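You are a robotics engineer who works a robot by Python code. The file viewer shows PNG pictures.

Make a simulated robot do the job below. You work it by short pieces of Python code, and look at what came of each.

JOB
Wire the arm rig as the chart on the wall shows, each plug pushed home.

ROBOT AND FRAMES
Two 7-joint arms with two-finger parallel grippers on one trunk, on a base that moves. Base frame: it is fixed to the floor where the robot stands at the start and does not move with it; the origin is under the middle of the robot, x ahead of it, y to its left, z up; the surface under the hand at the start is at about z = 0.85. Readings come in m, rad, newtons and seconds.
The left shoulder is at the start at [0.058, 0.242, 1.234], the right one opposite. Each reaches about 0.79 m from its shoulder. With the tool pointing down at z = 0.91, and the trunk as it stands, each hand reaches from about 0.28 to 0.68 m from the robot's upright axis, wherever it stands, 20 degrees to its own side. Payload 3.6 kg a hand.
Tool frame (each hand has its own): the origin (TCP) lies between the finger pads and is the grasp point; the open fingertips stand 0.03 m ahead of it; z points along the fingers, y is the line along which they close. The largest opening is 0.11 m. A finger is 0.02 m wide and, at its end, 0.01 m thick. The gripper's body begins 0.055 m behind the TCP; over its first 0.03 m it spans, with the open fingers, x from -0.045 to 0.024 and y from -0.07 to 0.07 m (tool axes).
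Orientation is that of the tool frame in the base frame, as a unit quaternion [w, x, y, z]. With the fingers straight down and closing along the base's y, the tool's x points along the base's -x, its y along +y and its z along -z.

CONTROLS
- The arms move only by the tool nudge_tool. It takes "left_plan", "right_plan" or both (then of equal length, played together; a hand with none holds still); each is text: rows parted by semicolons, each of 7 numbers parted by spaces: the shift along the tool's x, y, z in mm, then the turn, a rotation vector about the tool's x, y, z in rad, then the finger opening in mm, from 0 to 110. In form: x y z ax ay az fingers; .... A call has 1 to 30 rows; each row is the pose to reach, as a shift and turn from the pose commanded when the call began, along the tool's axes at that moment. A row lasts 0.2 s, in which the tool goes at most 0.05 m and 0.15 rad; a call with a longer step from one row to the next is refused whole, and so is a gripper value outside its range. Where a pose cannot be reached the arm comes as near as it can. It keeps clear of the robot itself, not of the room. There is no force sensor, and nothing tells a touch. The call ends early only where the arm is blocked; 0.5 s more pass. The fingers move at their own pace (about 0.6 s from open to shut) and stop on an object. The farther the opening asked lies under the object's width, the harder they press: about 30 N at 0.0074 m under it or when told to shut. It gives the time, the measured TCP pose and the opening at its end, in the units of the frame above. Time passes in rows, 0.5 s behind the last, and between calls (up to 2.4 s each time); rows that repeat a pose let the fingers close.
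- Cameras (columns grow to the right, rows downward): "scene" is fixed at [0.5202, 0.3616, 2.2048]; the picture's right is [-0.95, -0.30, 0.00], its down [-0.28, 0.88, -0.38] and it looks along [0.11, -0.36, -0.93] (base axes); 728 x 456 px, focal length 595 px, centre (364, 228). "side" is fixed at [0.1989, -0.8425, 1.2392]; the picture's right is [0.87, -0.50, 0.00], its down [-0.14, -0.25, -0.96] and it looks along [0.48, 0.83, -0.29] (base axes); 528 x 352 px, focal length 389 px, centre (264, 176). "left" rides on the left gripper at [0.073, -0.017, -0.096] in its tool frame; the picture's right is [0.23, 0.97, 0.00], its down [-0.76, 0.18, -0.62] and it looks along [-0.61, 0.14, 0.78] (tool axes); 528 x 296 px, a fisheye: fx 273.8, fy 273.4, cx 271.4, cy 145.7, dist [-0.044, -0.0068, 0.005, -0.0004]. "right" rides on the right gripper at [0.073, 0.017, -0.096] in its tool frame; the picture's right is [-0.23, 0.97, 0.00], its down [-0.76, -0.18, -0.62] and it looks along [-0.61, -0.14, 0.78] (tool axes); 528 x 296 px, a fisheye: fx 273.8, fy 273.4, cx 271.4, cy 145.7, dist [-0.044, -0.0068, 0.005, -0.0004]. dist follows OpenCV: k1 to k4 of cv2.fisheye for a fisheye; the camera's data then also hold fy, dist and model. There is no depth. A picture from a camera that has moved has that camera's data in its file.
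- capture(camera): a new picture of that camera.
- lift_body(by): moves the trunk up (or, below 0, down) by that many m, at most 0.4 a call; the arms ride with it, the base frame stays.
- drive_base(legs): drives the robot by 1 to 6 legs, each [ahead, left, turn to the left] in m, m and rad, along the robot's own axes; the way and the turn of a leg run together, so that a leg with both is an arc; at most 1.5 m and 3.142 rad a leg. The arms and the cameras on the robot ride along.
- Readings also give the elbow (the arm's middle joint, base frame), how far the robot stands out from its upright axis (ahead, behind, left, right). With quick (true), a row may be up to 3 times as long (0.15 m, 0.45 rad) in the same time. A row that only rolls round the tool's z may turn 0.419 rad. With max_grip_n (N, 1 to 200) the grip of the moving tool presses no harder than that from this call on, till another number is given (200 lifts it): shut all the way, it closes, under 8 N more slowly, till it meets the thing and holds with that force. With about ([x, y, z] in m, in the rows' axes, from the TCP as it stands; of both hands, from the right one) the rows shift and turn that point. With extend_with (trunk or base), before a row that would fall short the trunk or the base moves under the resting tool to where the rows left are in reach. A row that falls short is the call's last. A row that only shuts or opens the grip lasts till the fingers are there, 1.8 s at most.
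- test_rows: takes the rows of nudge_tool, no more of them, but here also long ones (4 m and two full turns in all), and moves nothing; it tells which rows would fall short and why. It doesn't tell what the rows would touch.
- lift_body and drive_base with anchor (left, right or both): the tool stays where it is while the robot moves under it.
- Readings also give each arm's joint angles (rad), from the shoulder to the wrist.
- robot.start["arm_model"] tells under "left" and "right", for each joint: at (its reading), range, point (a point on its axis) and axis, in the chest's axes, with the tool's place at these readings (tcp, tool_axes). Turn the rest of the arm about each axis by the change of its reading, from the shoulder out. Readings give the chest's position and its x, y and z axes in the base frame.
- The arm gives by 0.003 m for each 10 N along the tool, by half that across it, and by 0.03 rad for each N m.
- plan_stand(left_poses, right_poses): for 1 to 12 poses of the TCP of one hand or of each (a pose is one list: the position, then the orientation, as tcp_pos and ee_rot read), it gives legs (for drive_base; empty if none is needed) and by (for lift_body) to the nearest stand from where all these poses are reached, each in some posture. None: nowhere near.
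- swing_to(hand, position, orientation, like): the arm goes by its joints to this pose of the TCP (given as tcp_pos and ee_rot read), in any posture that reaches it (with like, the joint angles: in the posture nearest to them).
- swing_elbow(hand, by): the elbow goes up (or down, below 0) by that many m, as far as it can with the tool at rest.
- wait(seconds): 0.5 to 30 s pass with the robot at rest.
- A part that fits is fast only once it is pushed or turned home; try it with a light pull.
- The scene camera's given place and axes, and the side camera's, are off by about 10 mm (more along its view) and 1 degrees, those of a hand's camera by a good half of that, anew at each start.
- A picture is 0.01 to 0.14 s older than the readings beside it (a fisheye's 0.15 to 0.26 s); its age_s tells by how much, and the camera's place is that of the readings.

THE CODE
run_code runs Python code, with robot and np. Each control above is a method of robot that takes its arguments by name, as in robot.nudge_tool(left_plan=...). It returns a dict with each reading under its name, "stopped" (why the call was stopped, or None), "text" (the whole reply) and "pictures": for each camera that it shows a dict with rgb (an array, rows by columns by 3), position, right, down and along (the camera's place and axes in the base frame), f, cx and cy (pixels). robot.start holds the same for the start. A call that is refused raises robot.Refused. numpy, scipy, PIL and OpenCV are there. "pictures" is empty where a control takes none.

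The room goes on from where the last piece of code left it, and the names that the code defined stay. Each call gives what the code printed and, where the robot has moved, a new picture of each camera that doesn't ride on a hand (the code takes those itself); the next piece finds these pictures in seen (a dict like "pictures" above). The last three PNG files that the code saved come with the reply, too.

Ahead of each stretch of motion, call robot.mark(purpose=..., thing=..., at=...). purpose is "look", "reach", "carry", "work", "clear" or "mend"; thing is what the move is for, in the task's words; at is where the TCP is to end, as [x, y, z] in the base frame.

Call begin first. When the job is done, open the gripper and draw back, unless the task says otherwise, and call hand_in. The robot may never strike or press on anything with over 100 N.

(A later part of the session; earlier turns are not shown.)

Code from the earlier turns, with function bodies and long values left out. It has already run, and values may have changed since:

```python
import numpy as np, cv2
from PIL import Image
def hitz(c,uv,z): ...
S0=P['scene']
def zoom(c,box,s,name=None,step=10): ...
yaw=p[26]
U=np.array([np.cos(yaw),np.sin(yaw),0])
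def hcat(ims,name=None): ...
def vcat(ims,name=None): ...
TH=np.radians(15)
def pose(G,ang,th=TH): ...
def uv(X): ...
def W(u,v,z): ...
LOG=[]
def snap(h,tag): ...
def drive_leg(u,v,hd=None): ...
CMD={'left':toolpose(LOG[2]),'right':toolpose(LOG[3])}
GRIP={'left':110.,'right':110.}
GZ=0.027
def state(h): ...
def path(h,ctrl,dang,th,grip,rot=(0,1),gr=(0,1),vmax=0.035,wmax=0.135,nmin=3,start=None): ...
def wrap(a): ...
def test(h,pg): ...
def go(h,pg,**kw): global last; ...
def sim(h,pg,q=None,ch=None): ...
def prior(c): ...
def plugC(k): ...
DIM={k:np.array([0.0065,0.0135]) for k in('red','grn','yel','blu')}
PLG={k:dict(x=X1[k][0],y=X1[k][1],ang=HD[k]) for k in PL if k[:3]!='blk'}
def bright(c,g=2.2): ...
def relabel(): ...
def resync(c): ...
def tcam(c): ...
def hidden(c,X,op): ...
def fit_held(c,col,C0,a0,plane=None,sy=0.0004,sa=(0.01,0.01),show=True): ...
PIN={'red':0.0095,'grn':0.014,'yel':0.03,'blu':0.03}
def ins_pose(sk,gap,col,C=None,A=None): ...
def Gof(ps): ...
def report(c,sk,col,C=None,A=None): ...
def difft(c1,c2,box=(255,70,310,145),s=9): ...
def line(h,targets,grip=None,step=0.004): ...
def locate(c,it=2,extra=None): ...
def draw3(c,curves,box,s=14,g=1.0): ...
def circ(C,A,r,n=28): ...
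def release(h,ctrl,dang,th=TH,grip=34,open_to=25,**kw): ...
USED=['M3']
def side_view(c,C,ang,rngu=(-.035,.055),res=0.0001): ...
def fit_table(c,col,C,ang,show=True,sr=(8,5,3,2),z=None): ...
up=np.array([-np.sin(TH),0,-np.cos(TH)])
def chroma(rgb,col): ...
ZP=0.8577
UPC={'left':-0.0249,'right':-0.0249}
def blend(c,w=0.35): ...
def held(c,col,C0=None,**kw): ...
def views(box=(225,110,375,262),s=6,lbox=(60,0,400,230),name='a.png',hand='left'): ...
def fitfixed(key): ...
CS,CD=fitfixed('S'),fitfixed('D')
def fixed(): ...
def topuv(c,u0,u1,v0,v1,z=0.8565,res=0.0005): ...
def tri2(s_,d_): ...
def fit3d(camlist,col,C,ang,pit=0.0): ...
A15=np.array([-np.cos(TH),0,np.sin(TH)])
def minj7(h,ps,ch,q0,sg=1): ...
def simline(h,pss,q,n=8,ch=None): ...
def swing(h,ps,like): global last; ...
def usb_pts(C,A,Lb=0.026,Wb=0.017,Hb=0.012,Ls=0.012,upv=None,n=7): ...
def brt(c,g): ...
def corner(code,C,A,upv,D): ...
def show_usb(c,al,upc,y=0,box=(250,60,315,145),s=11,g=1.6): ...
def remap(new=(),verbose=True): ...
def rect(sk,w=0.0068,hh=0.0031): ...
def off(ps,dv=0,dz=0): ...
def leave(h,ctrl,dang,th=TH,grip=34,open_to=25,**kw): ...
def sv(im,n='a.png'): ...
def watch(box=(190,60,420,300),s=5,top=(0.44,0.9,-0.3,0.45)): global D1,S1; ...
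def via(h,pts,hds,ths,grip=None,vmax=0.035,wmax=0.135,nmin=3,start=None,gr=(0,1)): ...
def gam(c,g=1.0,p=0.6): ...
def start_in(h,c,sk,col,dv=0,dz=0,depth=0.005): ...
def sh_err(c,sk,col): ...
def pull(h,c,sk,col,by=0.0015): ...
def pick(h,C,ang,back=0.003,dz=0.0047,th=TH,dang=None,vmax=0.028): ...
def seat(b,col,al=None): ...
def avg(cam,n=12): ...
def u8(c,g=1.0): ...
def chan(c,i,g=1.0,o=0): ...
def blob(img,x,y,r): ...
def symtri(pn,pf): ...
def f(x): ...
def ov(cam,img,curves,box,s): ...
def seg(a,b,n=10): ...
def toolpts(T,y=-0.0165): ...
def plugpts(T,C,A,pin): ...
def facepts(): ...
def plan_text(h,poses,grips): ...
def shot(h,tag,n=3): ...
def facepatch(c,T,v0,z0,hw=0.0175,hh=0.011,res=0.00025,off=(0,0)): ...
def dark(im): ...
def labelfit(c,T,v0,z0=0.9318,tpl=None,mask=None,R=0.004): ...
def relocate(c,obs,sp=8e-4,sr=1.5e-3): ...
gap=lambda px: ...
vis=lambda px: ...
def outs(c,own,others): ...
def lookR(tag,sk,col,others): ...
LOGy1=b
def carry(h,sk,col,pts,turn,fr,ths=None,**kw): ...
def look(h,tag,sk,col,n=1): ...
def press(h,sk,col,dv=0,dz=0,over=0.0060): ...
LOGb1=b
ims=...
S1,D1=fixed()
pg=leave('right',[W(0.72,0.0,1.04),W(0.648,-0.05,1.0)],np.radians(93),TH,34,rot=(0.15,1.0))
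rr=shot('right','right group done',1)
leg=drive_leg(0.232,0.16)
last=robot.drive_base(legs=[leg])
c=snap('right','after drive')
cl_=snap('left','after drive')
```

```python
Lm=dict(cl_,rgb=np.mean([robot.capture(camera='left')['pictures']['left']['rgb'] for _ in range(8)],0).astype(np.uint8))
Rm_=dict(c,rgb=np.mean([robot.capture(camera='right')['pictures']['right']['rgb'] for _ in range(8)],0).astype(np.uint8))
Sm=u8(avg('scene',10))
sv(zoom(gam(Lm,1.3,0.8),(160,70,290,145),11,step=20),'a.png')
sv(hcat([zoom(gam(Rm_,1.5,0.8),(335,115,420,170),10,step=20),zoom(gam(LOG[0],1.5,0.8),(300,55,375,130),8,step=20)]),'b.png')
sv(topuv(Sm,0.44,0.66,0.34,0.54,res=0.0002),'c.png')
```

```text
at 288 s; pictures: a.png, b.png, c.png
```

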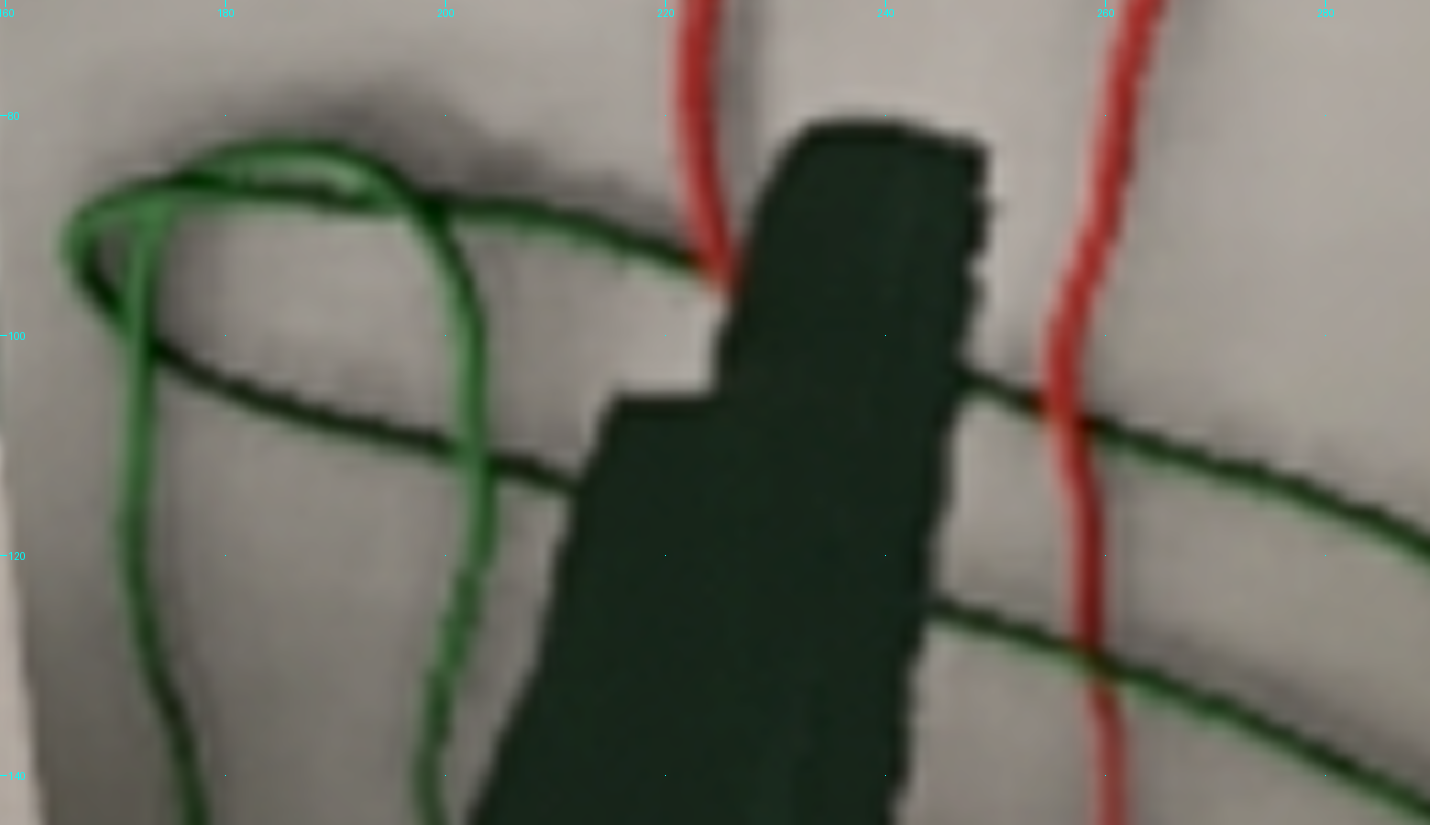

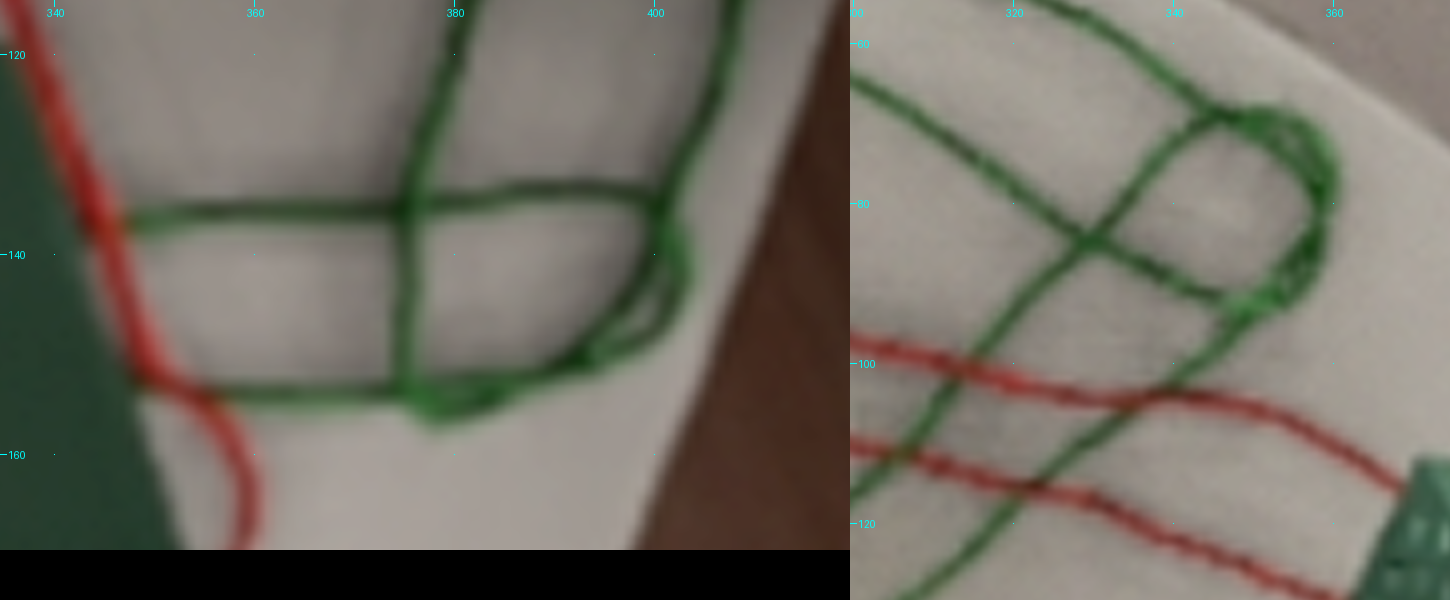

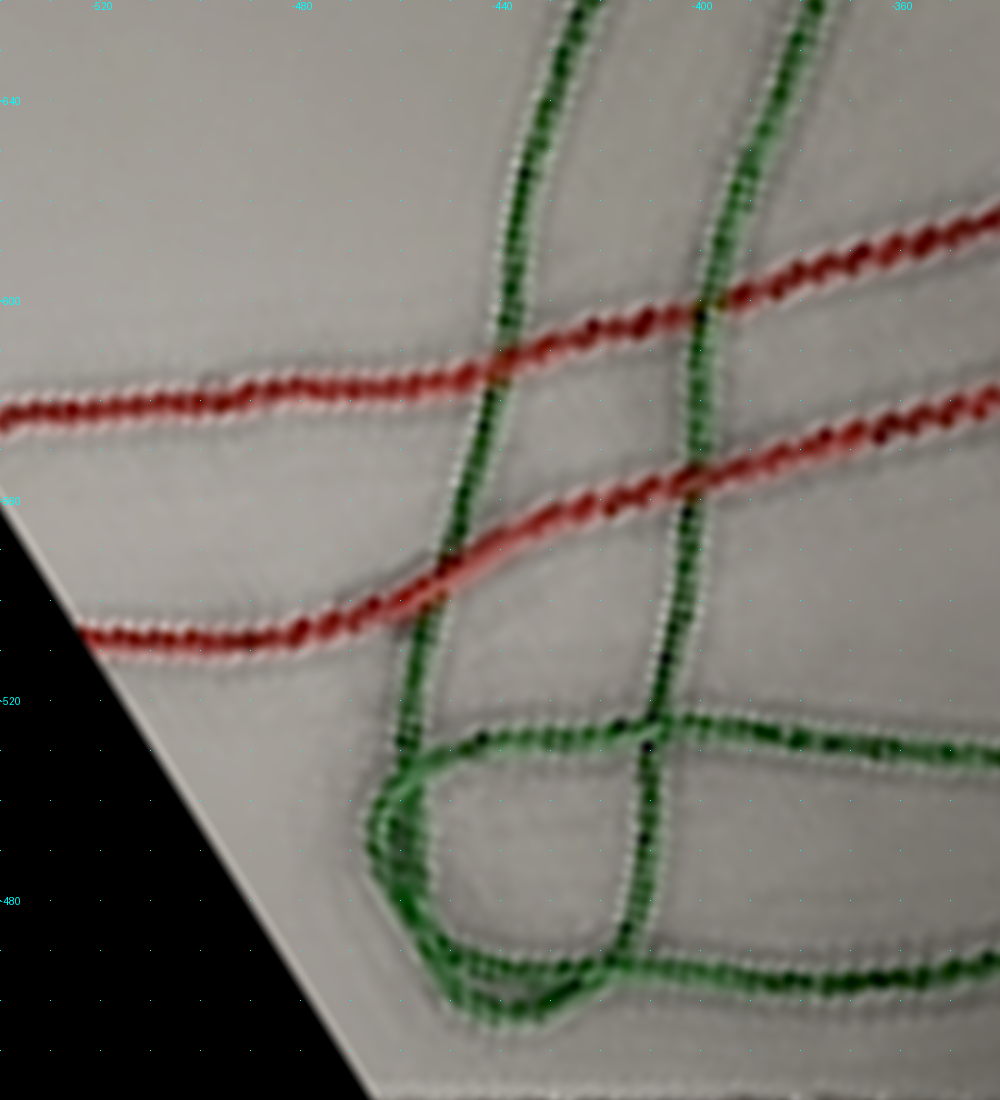

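```python
r_=np.radians
def P_(u,v,z,hd,th=TH): return pose(W(u,v,z),yaw+r_(hd),th)
HA=A15; HC=A15*0.011+up*UPC['left']
ql=np.array(last['left_joint angles'])
print('extraction j6<0')
q=simline('left',[P_(0.587,0.30,0.856,-81),P_(0.59,0.40,1.05,-70),P_(0.60,0.58,1.18,-30,0.45),P_(0.61,0.62,1.32,0,0.7),P_(0.62,0.50,1.45,0,0.95),P_(0.58,0.10,1.44,0,0.95),P_(0.68,0.08,1.2,0,0.6),ins_pose('M2',0.017,'red'),ins_pose('M2',-0.006,'red')],ql)
print('A'); q=simline('left',[P_(0.72,0.3,1.0,0),P_(0.71,0.40,0.856,-19),ins_pose('SE',0.02,'grn'),ins_pose('SE',-0.006,'grn'),P_(0.71,0.355,0.856,-23),P_(0.74,0.2,1.0,0),ins_pose('E2',-0.006,'grn'),P_(0.6,0.2,1.0,-60),P_(0.5,0.21,0.856,-120)],q)
print('j6>0'); q=simline('left',[P_(0.53,0.08,0.856,190),P_(0.6,0.25,1.0,100),P_(0.72,0.45,1.0,20),ins_pose('SM',0.017,'red'),ins_pose('SM',-0.006,'red'),P_(0.7,0.35,1.0,60),P_(0.605,0.2,0.856,115),P_(0.7,0.35,1.0,40),ins_pose('EM',0.017,'red'),ins_pose('EM',-0.006,'red')],np.array([1.2,0.3,-1.5,2.0,-2.35,1.9,0.5]))
```

```text
extraction j6<0
[0.59 0.3  0.86] [ 1.39  0.88 -1.84  2.17  1.46 -1.2   0.29] e 0.0000 el [0.5  0.62 1.16]
[0.59 0.4  1.05] [ 1.89  1.3  -1.69  2.35  2.19 -1.59  0.3 ] e 0.0000 el [0.4  0.69 1.25]
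[0.6  0.58 1.18] [ 2.13  1.69 -1.46  2.08  2.51 -1.99  0.59] e 0.0000 el [0.28 0.71 1.23]
[0.61 0.62 1.32] [ 2.26  1.55 -1.18  1.96  2.51 -2.29  1.26] e 0.0000 el [0.31 0.71 1.26]
[0.62 0.5  1.45] [ 2.53  1.16 -1.19  1.92  2.51 -2.36  1.65] e 0.0000 el [0.38 0.67 1.35]
[0.58 0.1  1.44] [ 2.66  0.03 -1.28  1.59  2.51 -2.38  2.48] e 0.0000 el [0.46 0.38 1.5 ]
[0.68 0.08 1.2 ] [ 2.05  0.   -1.44  1.7   2.1  -2.14  2.42] e 0.0000 el [0.58 0.37 1.35]
[0.81 0.15 0.91] [ 1.36  0.09 -1.44  1.19  1.53 -1.71  1.62] e 0.0000 el [0.59 0.4  1.14]
[0.83 0.15 0.91] [ 1.38  0.04 -1.43  1.04  1.52 -1.65  1.51] e 0.0000 el [0.59 0.38 1.14]
A
[0.72 0.3  1.  ] [ 1.51  0.67 -1.43  1.95  1.83 -1.92  1.88] e 0.0000 el [0.55 0.57 1.19]
[0.71 0.4  0.86] [ 1.09  0.94 -1.35  1.88  1.41 -1.43  1.05] e 0.0000 el [0.47 0.63 1.12]
[0.8  0.48 0.91] [ 1.25  0.89 -1.28  1.51  1.6  -1.53  1.08] e 0.0000 el [0.49 0.62 1.15]
[0.83 0.48 0.91] [ 1.27  0.81 -1.27  1.37  1.61 -1.53  1.  ] e 0.0000 el [0.51 0.6  1.14]
[0.71 0.36 0.86] [ 1.11  0.83 -1.38  1.87  1.41 -1.48  1.09] e 0.0000 el [0.49 0.61 1.11]
[0.74 0.2  1.  ] [ 1.52  0.34 -1.44  1.7   1.82 -1.96  1.97] e 0.0000 el [0.59 0.47 1.19]
[0.83 0.12 0.91] [ 1.38 -0.09 -1.42  0.89  1.5  -1.64  1.49] e 0.0000 el [0.59 0.34 1.14]
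[0.6 0.2 1. ] [ 1.42  0.55 -1.38  2.23  1.87 -1.85  1.17] e 0.0000 el [0.56 0.53 1.16]
[0.5  0.21 0.86] [ 0.96  0.6  -1.45  2.22  1.59 -1.75 -0.  ] e 0.0000 el [0.5  0.55 1.05]
j6>0
[0.53 0.08 0.86] [ 1.18  0.04 -1.58  1.62 -2.4   1.84  1.17] e 0.0000 el [0.57 0.38 1.08]
[0.6  0.25 1.  ] [ 1.85  0.35 -1.82  1.98 -2.08  1.94 -0.43] e 0.0000 el [0.59 0.48 1.27]
[0.72 0.45 1.  ] [ 2.05  0.97 -2.1   1.98 -2.15  1.45 -2.18] e 0.0000 el [0.48 0.64 1.29]
[0.81 0.52 0.91] [ 1.78  0.89 -2.11  1.46 -1.89  1.06 -2.82] e 0.0000 el [0.51 0.62 1.24]
[0.83 0.52 0.91] [ 1.77  0.82 -2.12  1.33 -1.8   1.04 -2.89] e 0.0000 el [0.52 0.61 1.24]
[0.7  0.35 1.  ] [ 1.96  0.61 -1.98  1.92 -2.16  1.73 -1.34] e 0.0000 el [0.56 0.55 1.29]
[0.6  0.2  0.86] [ 1.46  0.18 -1.85  1.65 -2.3   1.84 -0.19] e 0.0000 el [0.59 0.42 1.15]
[0.7  0.35 1.  ] [ 2.    0.66 -2.03  1.99 -2.16  1.6  -1.59] e 0.0000 el [0.55 0.57 1.3 ]
[0.81 0.42 0.91] [ 1.77  0.72 -2.07  1.54 -2.01  1.12 -2.55] e 0.0000 el [0.54 0.58 1.24]
[0.83 0.42 0.91] [ 1.77  0.66 -2.09  1.41 -1.92  1.09 -2.63] e 0.0000 el [0.55 0.57 1.24]
at 288 s; pictures: none, as the robot has not moved
```

```python
Cr,angr,im=fit_table(c,'red',W(0.647,0.21,ZP),yaw+r_(93),z=ZP); sv(im,'a.png')
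print(uv(state('right')[0]),c['grip'])
pick('right',Cr,angr,dz=0.0040,back=0.003)
b=shot('right','grip redB1',1); print(b['tcp'][2],b['T'][0][2])
HC_,HA_,im=seat(b,'red'); LOGrb1=b
sv(hcat([zoom(gam(x,1.6),(245,85,300,175),7,step=5) for x in (LOGy1,LOGb1,b)]),'c.png')
```

```text
plug uv [0.6458 0.2101 0.8577] heading 88.2 moved [-1.2  0.1  0. ] n 35 rms 0.17
[0.6481 0.1728 1.    ] 0.0334
shift [  -2.4   34.3 -146. ] turn -5.0
t 290.5 stopped None err uvz mm [ 1.9 -3.2  1.4] grip 0.0126 q [1.45, 0.201, -1.826, 1.62, 1.669, -1.206, 0.267]
located on ['M1', 'lM1', 'E1', 'lE1'] max res 0.19 shift [-0.7 -0.   0.8]
0.8815 0.8823933398075081
0.008 held C [-3.76 -0.84 26.77] yaw/pitch [-0.    -0.004] n 11 rms 0.30 along 10.56 
0.0105 held C [-6.33 -0.78 27.46] yaw/pitch [ 0.007 -0.002] n 14 rms 0.32 along 13.22 
0.013 held C [-6.33 -0.78 27.46] yaw/pitch [ 0.007 -0.002] n 14 rms 0.32 along 13.22
at 291 s; pictures: scene, side, a.png, c.png
```

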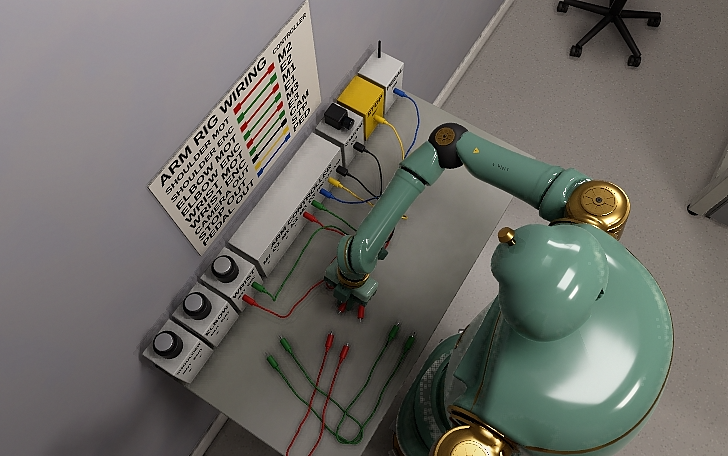

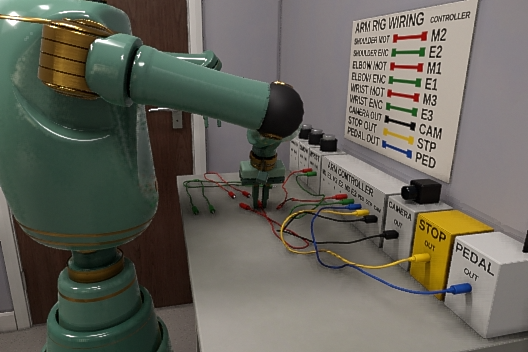

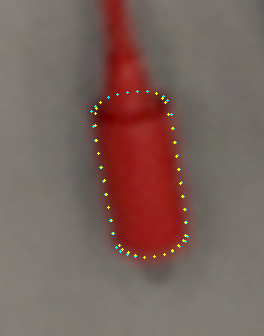

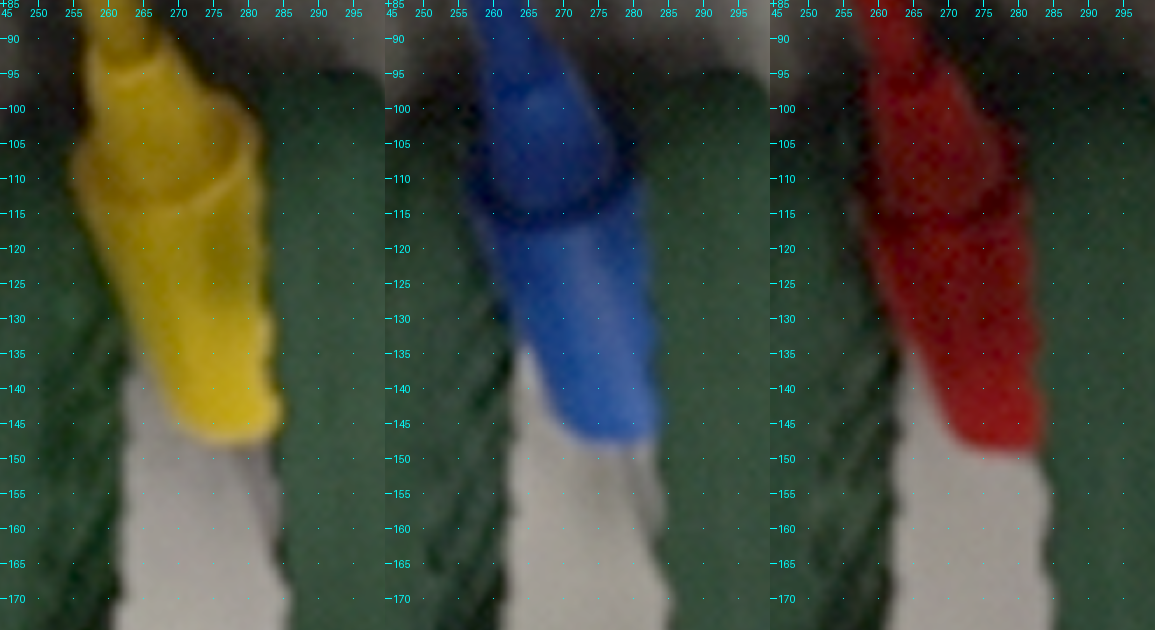

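```python
HA=A15; HC=A15*0.0130+up*UPC['right']
G0,a0,t0=state('right')
pg=carry('right','M1','red',[W(0.655,0.213,0.905),W(0.71,0.222,0.96),W(0.77,0.226,0.94)],wrap(yaw-a0),[0.12,0.6,0.97],vmax=0.03)
go('right',pg)
c=look('right','pre M1','M1','red'); print('prior',(uv(prior(c)[0]-CMD['right'][0])*1e3).round(1))
sv(vcat([Image.fromarray(gam(c,1.2,0.8)['rgb']).resize((1056,592),Image.BICUBIC),hcat([zoom(gam(x,1.8),(245,85,300,175),6,step=5) for x in (LOGrb1,c)])]),'c.png')
```

```text
17 rows; lowest 0.861
sim end q [ 1.56 -0.18 -1.81  0.89  1.78 -1.43  1.56] min margin 0.22 err 0.0000 elbow [ 0.59 -0.01  1.19]
17 rows: every row is in reach
t 294.5 stopped None err uvz mm [ 1.5 -1.5 -0.3] grip 0.0126 q [1.604, -0.183, -1.906, 0.897, 1.852, -1.37, 1.55]
located on ['EE', 'M2', 'lM2', 'E2', 'lE2', 'lM3', 'lE3', 'lPED', 't1', 't2'] max res 0.27 shift [ 0.7 -0.5  0.8]
shoulder-socket uvz mm [-15.08  -2.35   0.32] tip [-5.58 -2.37  0.33] axis [ 1.    -0.002  0.001] | vs cmd [ 1.4 -2.2  0.3]
prior [ 0.7 -1.7 -0.5]
at 295 s; pictures: scene, side, c.png
```

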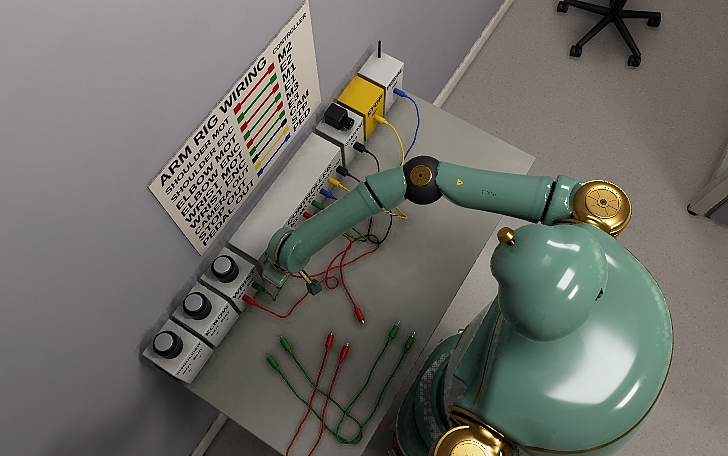

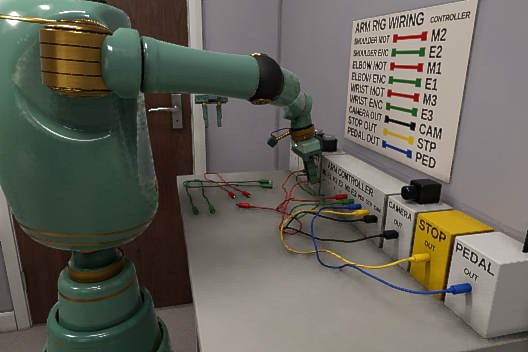

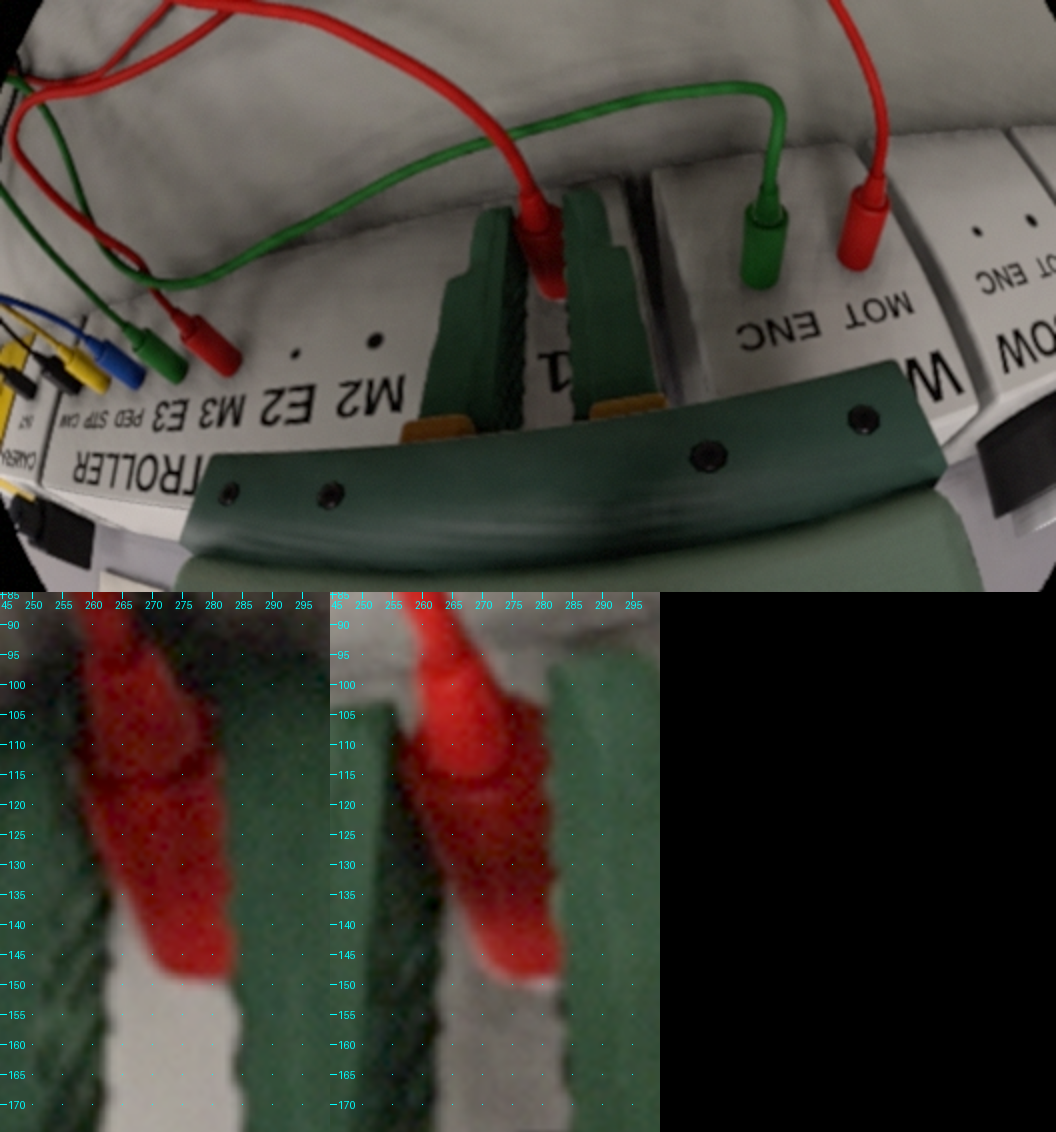

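```python
cpre=c; c=start_in('right',c,'M1','red',dv=0.0002,dz=0.0001,depth=0.0055)
sv(hcat([zoom(gam(x,2.0),(245,85,300,175),7,step=5) for x in (cpre,c)]),'a.png')
```

```text
t 295.8 stopped None err uvz mm [-2.3 -0.1 -0.4] grip 0.0126 q [1.585, -0.22, -1.888, 0.796, 1.866, -1.382, 1.487]
located on ['EE', 'M2', 'lM2', 'E2', 'lE2', 'lM3', 'lE3', 'lPED', 't1', 't2'] max res 0.37 shift [-1.5 -0.   1.1]
shoulder-socket uvz mm [-8.08  0.32  0.28] tip [1.42 0.27 0.25] axis [ 1.    -0.005 -0.003] | vs cmd [-4.   0.3  0.3]
at 296 s; pictures: scene, side, a.png
```

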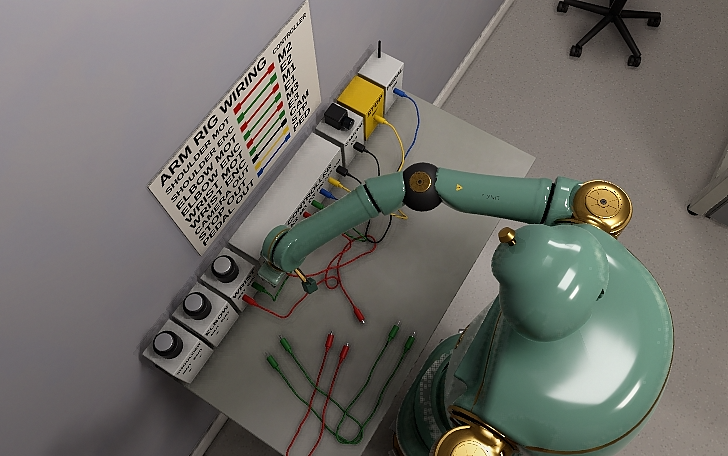

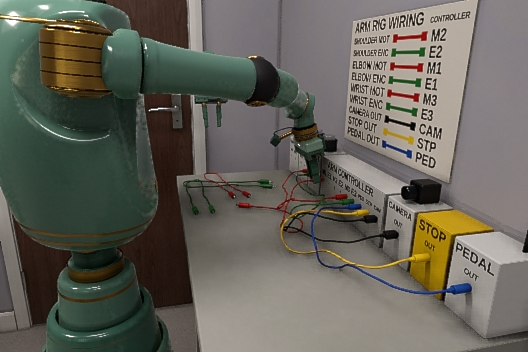

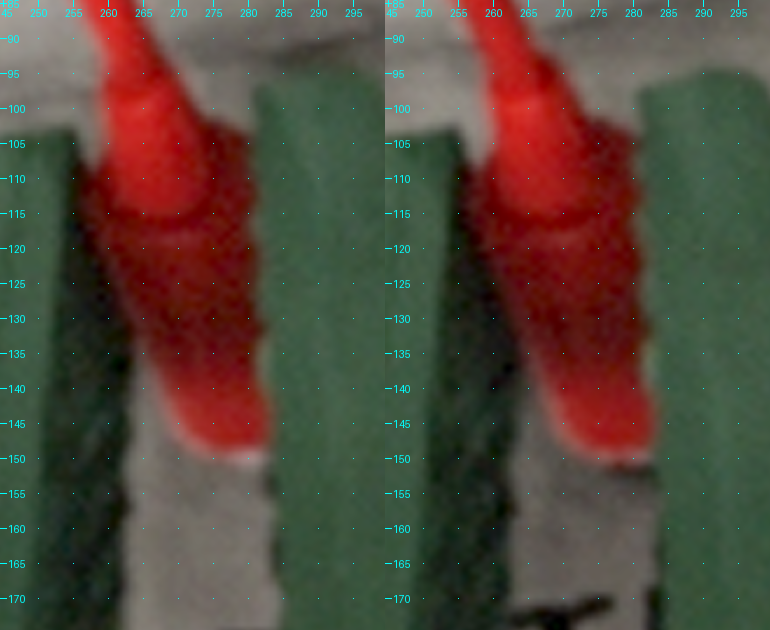

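```python
go('right',line('right',[off(ins_pose('M1',0.001,'red'),0.0001,0.0)],step=0.0016))
c=look('right','in2 M1','M1','red')
sv(hcat([zoom(gam(x,2.0),(245,85,300,175),7,step=5) for x in (cpre,c)]),'a.png')
```

```text
t 296.3 stopped None err uvz mm [-4.6  0.5 -1. ] grip 0.0126 q [1.58, -0.227, -1.885, 0.778, 1.868, -1.384, 1.477]
located on ['EE', 'M2', 'lM2', 'E2', 'lE2', 'lM3', 'lE3', 't1', 't2'] max res 0.38 shift [-0.3 -0.3  0.9]
shoulder-socket uvz mm [-5.8   0.35  0.34] tip [3.7  0.31 0.3 ] axis [ 1.    -0.004 -0.004] | vs cmd [-4.7  0.4  0.4]
at 296 s; pictures: scene, side, a.png
```

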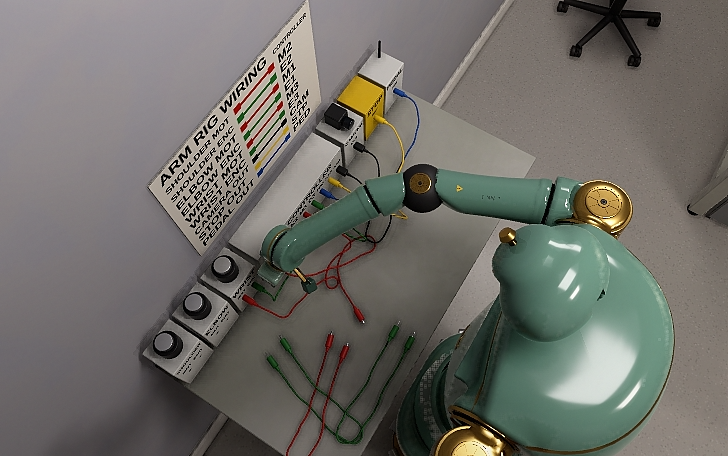

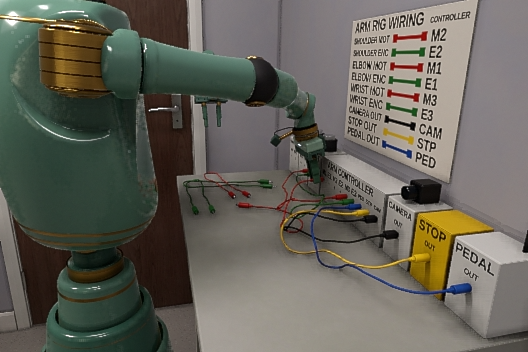

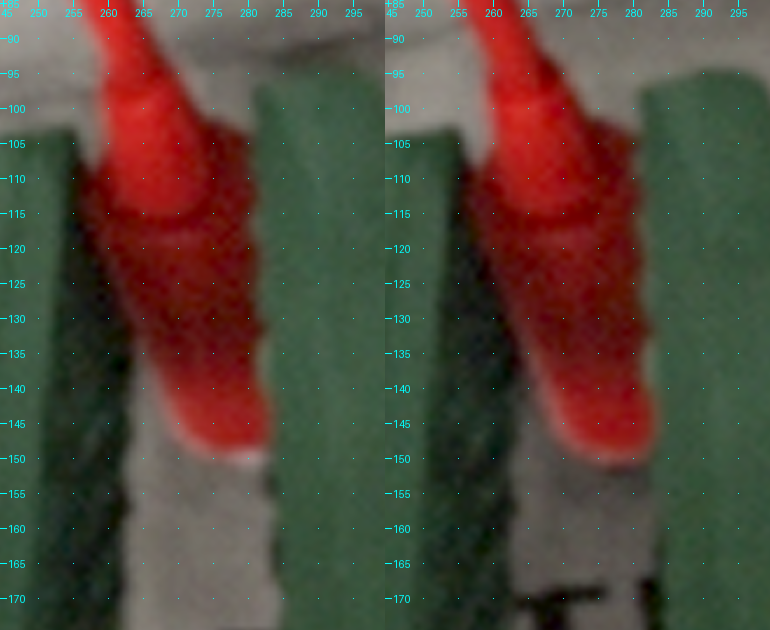

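```python
c1=press('right','M1','red',0.0001,0.0,over=0.0075)
sv(hcat([zoom(gam(x,2.0),(245,85,300,175),7,step=5) for x in (c,c1)]),'a.png')
```

```text
t 297.2 stopped None err uvz mm [-8.1  1.6  0.2] grip 0.0126 q [1.562, -0.255, -1.866, 0.693, 1.883, -1.396, 1.417]
located on ['EE', 'M2', 'lM2', 'E2', 'lE2', 'lM3', 'lE3', 't1', 't2', 't3'] max res 0.33 shift [ 0.5 -0.6  0.5]
shoulder-socket uvz mm [-0.59  0.23  0.38] tip [8.91 0.22 0.25] axis [ 1.    -0.002 -0.014] | vs cmd [-7.8  0.3  0.7]
at 297 s; pictures: scene, side, a.png
```

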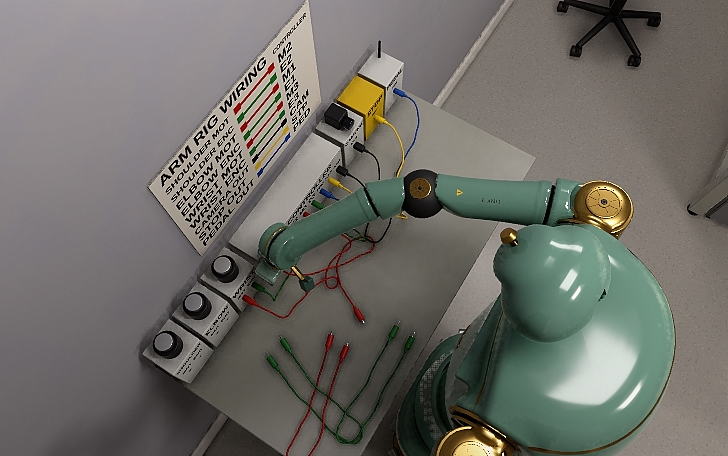

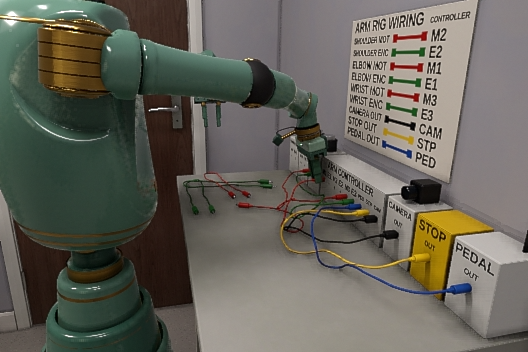

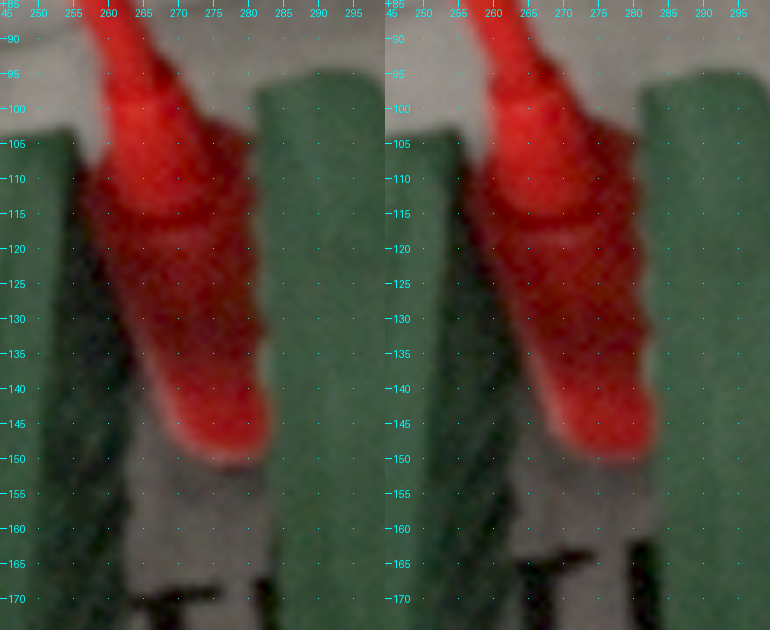

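```python
c2=pull('right',c1,'M1','red',by=-0.0003)
sv(hcat([zoom(gam(x,2.0),(245,85,300,175),7,step=5) for x in (c1,c2)]),'a.png')
```

```text
t 297.8 stopped None err uvz mm [-1.   1.4 -0.1] grip 0.0126 q [1.574, -0.229, -1.874, 0.757, 1.862, -1.381, 1.454]
located on ['EE', 'M2', 'lM2', 'E2', 'lE2', 'lM3', 'lE3', 't1', 't2', 't3'] max res 0.29 shift [ 1.3 -1.3  0.7]
shoulder-socket uvz mm [-0.41  0.29  0.26] tip [9.09 0.3  0.21] axis [ 1.     0.    -0.005] | vs cmd [-0.3  0.2  0.4]
at 298 s; pictures: scene, side, a.png
```

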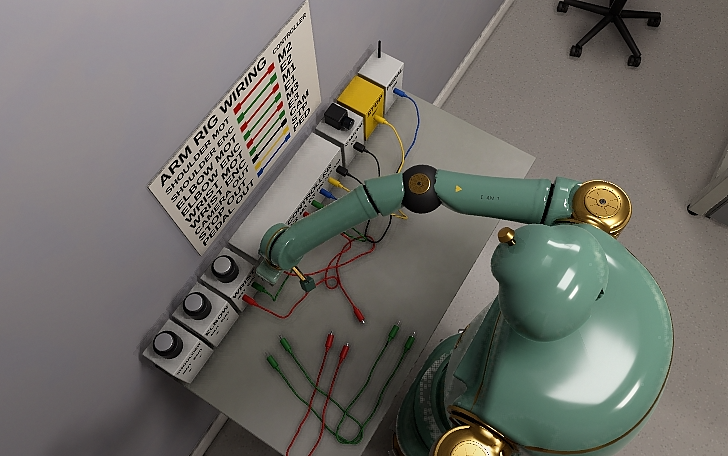

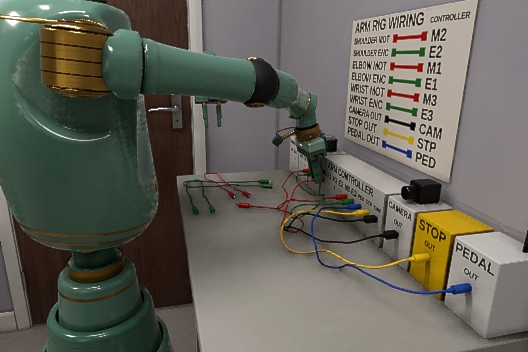

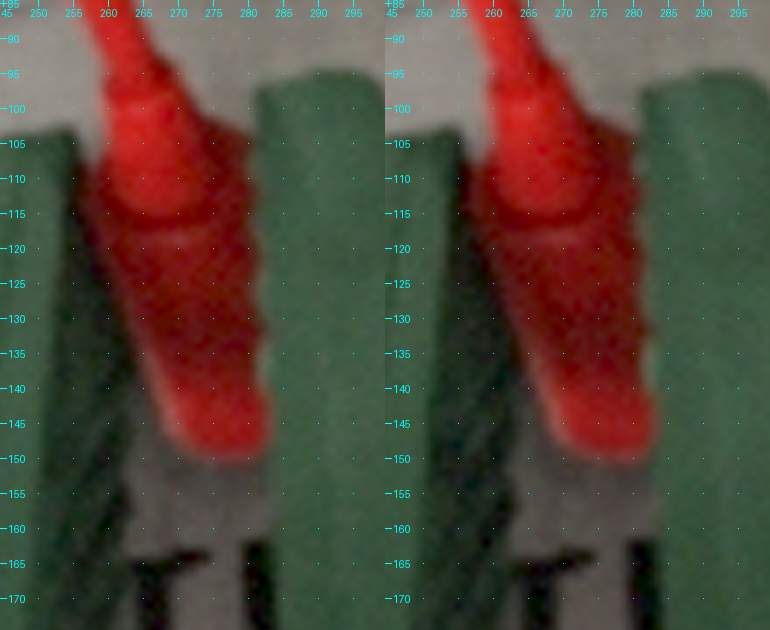

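```python
go('right',line('right',[(CMD['right'][0]-U*0.0018,CMD['right'][1])],step=0.002)); c3=look('right','pull2 M1','M1','red')
sv(hcat([zoom(gam(x,2.0),(245,85,300,175),7,step=5) for x in (c2,c3)]),'a.png')
```

```text
t 298.4 stopped None err uvz mm [ 1.2  0.7 -1.2] grip 0.0126 q [1.592, -0.23, -1.92, 0.77, 1.888, -1.349, 1.456]
located on ['EE', 'M2', 'lM2', 'E2', 'lE2', 'lM3', 'lE3', 't1', 't2', 't3'] max res 0.24 shift [ 0.5 -0.9  1. ]
shoulder-socket uvz mm [-0.51  0.27  0.22] tip [8.99 0.27 0.26] axis [1.    0.    0.004] | vs cmd [1.1 0.1 0.1]
at 298 s; pictures: scene, side, a.png
```

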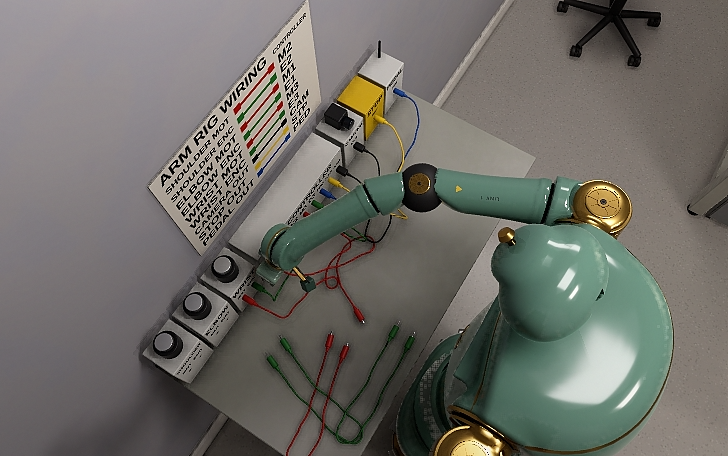

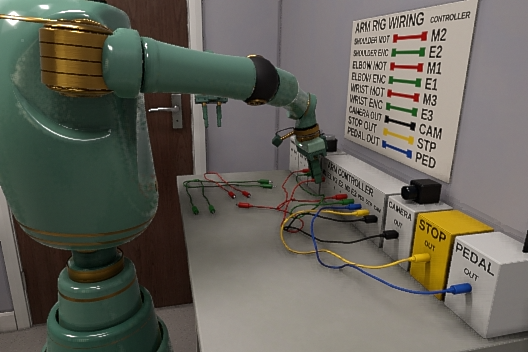

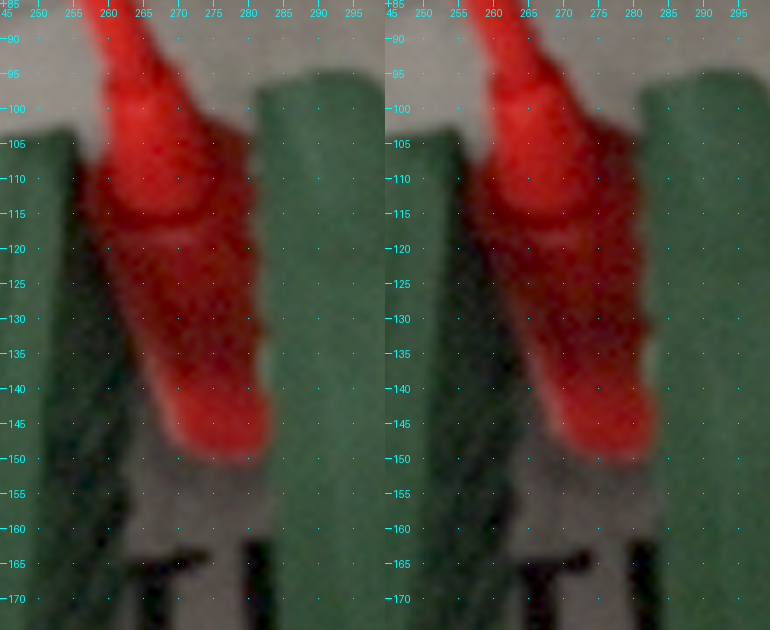

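```python
import inspect
for h in ['left','right']:
    G,a,t=state(h); print(h,uv(G).round(4),np.degrees(wrap(a-yaw)).round(1),round(t,3),GRIP[h],last[h+'_joint angles'])
print(TH,GZ,UPC,PIN,DIM,ZP,USED)
```

```text
left [0.5764 0.6069 1.0065] -88.1 0.266 34.0 [1.674, 1.677, -1.613, 1.937, 2.344, -1.738, -0.763]
right [0.8188 0.2264 0.9086] 0.0 0.262 0.0 [1.592, -0.23, -1.92, 0.77, 1.888, -1.349, 1.456]
0.2617993877991494 0.027 {'left': -0.0249, 'right': -0.0249} {'red': 0.0095, 'grn': 0.014, 'yel': 0.03, 'blu': 0.03, 'blk': 0.009} {'red': array([0.0066, 0.0133]), 'grn': array([0.0066, 0.0133]), 'yel': array([0.0066, 0.0133]), 'blu': array([0.0066, 0.0133]), 'blk': array([0.0066, 0.0133])} 0.8577 ['M3', 'CAMERA', 'CAM', 'E3', 'WE', 'WM', 'STOP', 'PEDAL', 'STP', 'PED']
at 298 s; pictures: none, as the robot has not moved
```

```python
USED.append('M1')
pg=leave('right',[W(0.70,0.12,1.09),W(0.58,-0.24,1.10)],r_(-15),TH,34)
sim('right',pg); test('right',pg)
robot.mark(purpose='clear',thing='red plug in M1',at=[float(x) for x in pg[0][-1][0]])
go('right',pg)
watch(top=(0.44,0.9,-0.1,0.65))
```

```text
sim end q [ 2.36  1.61 -1.93  2.36  2.26 -2.06  1.7 ] min margin 0.13 err 0.0000 elbow [ 0.31 -0.4   1.23]
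21 rows: every row is in reach
t 303.8 stopped None err uvz mm [-0.4 -1.4 -0.9] grip 0.0335 q [2.484, 1.613, -2.056, 2.356, 2.26, -2.07, 1.702]
at 304 s; pictures: scene, side, b.png, a.png
```

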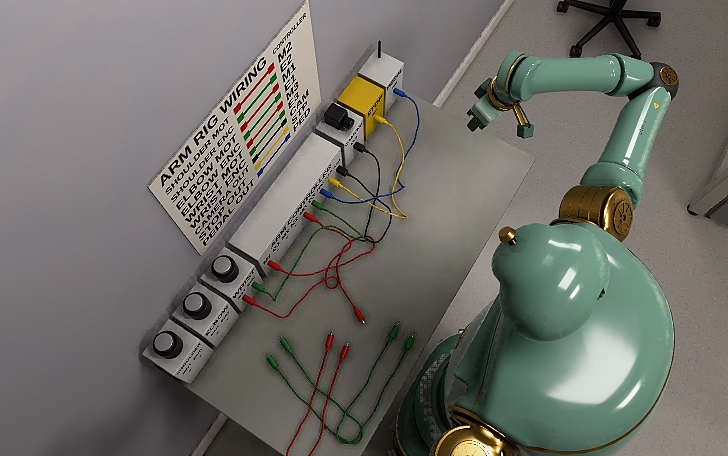

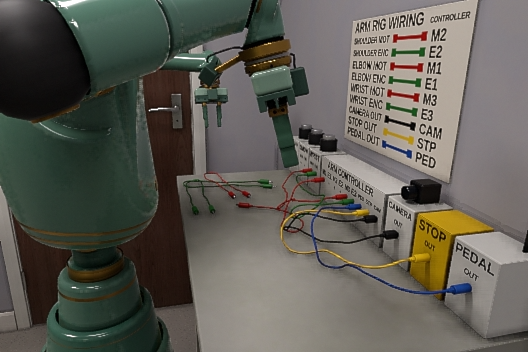

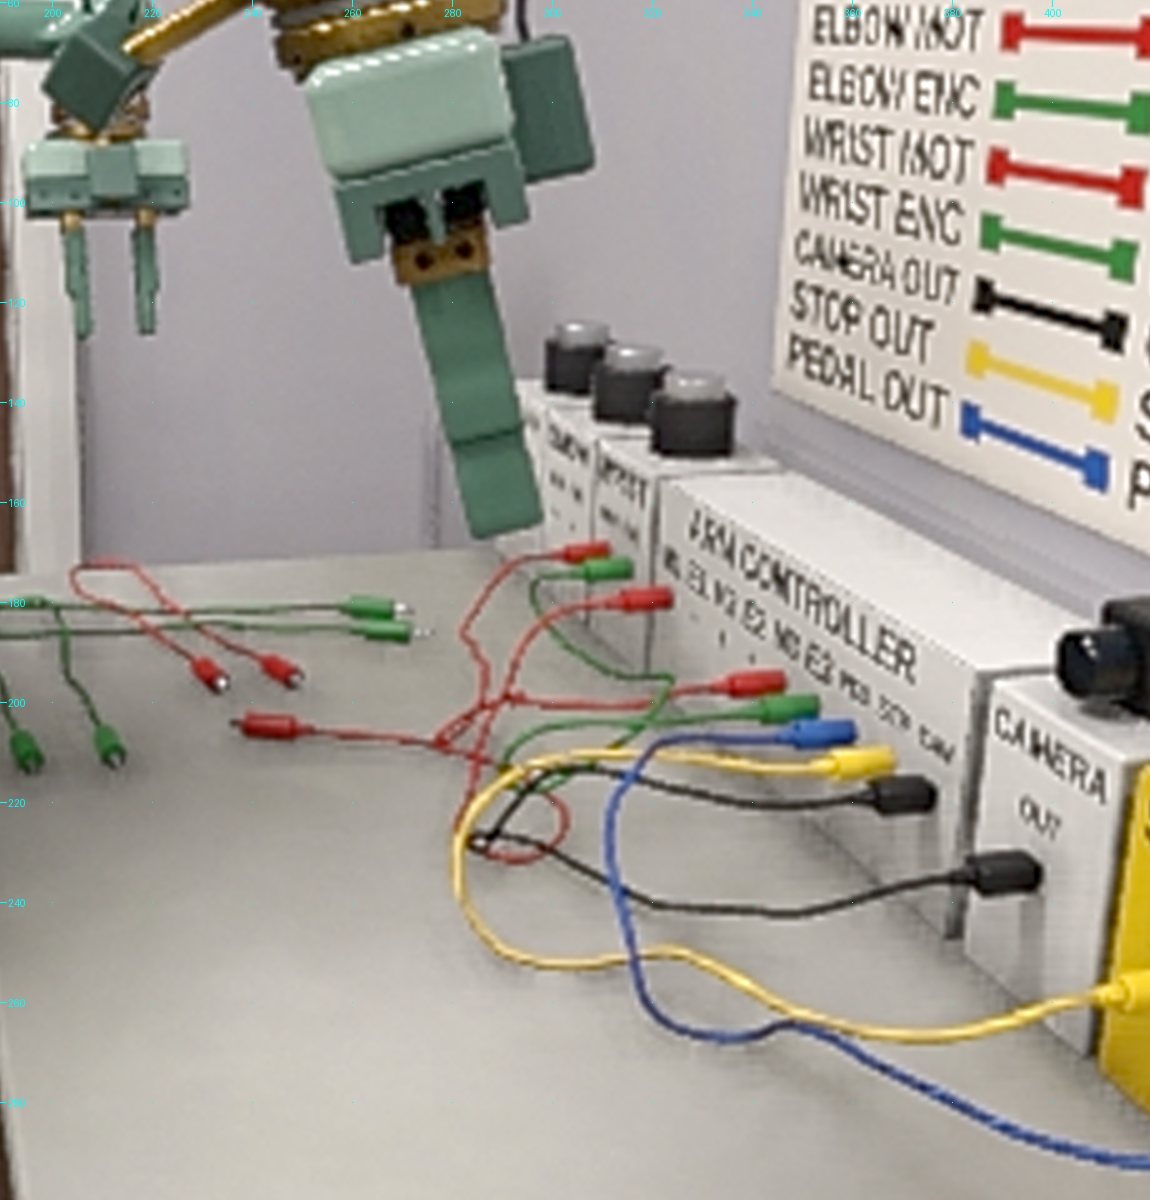

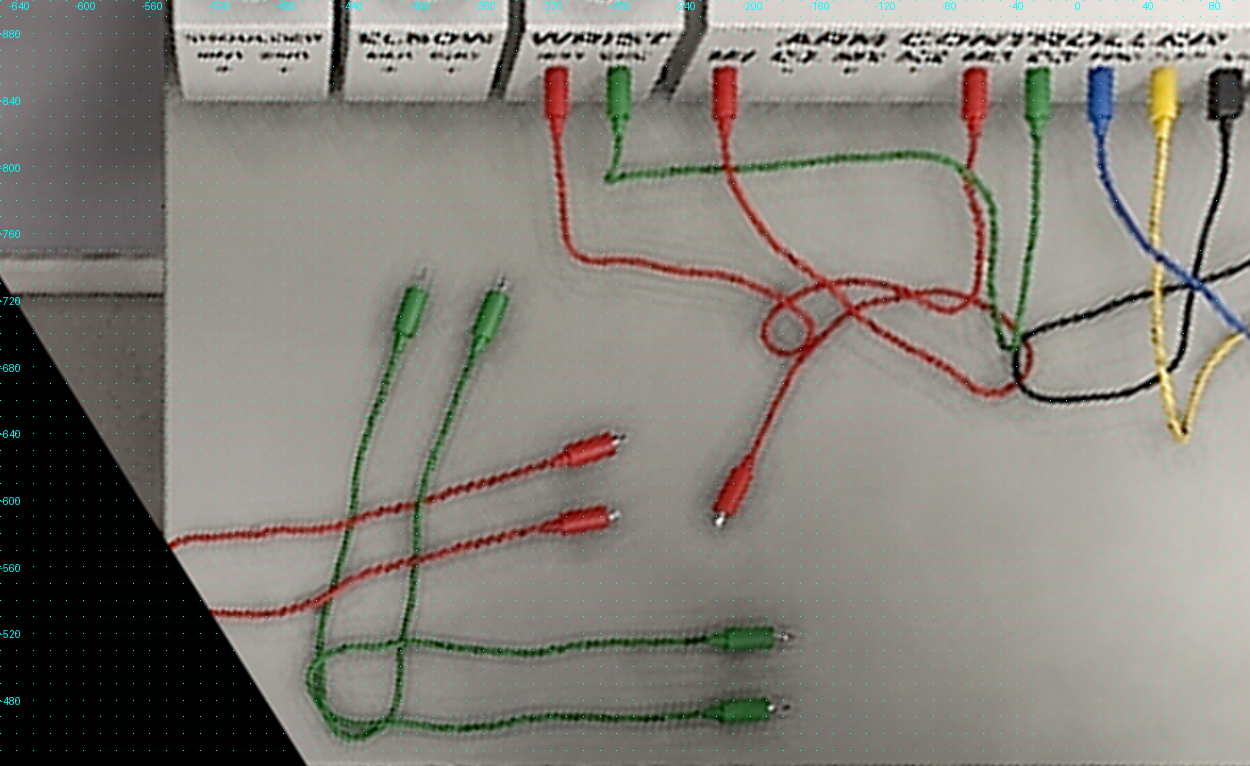

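```python
h='left'
C=W(0.5874,0.3001,ZP); ang=yaw+r_(-80.7)
G0,a0,t0=state(h)
Gh=W(0.5865,0.305,0.93)
pg=path(h,[W(0.585,0.40,1.0),W(0.586,0.31,0.97),Gh],wrap(ang-a0),TH,32)
sim(h,pg); test(h,pg)
robot.mark(purpose='reach',thing='red plug',at=[float(x) for x in pose(W(0.5874,0.303,0.855),ang)[0]])
go(h,pg)
c=shot(h,'hover redA2',1)
C,ang,im=fit_table(c,'red',C,ang,z=ZP)
sv(im,'a.png'); sv(zoom(gam(c,1.2,0.7),(0,0,528,296),2.4,step=0),'b.png')
```

```text
sim end q [ 1.51  0.95 -1.74  2.28  1.69 -1.35  0.34] min margin 0.19 err 0.0000 elbow [0.49 0.63 1.19]
12 rows: every row is in reach
t 306.7 stopped None err uvz mm [ 0.9 -1.5 -1. ] grip 0.0326 q [1.497, 0.941, -1.71, 2.281, 1.705, -1.379, 0.347]
located on ['lWE'] max res 0.11 shift [-0.6 -1.6  0.1]
plug uv [0.5882 0.2998 0.8577] heading -80.1 moved [ 0.8 -0.3  0. ] n 35 rms 0.28
at 307 s; pictures: scene, side, a.png, b.png
```

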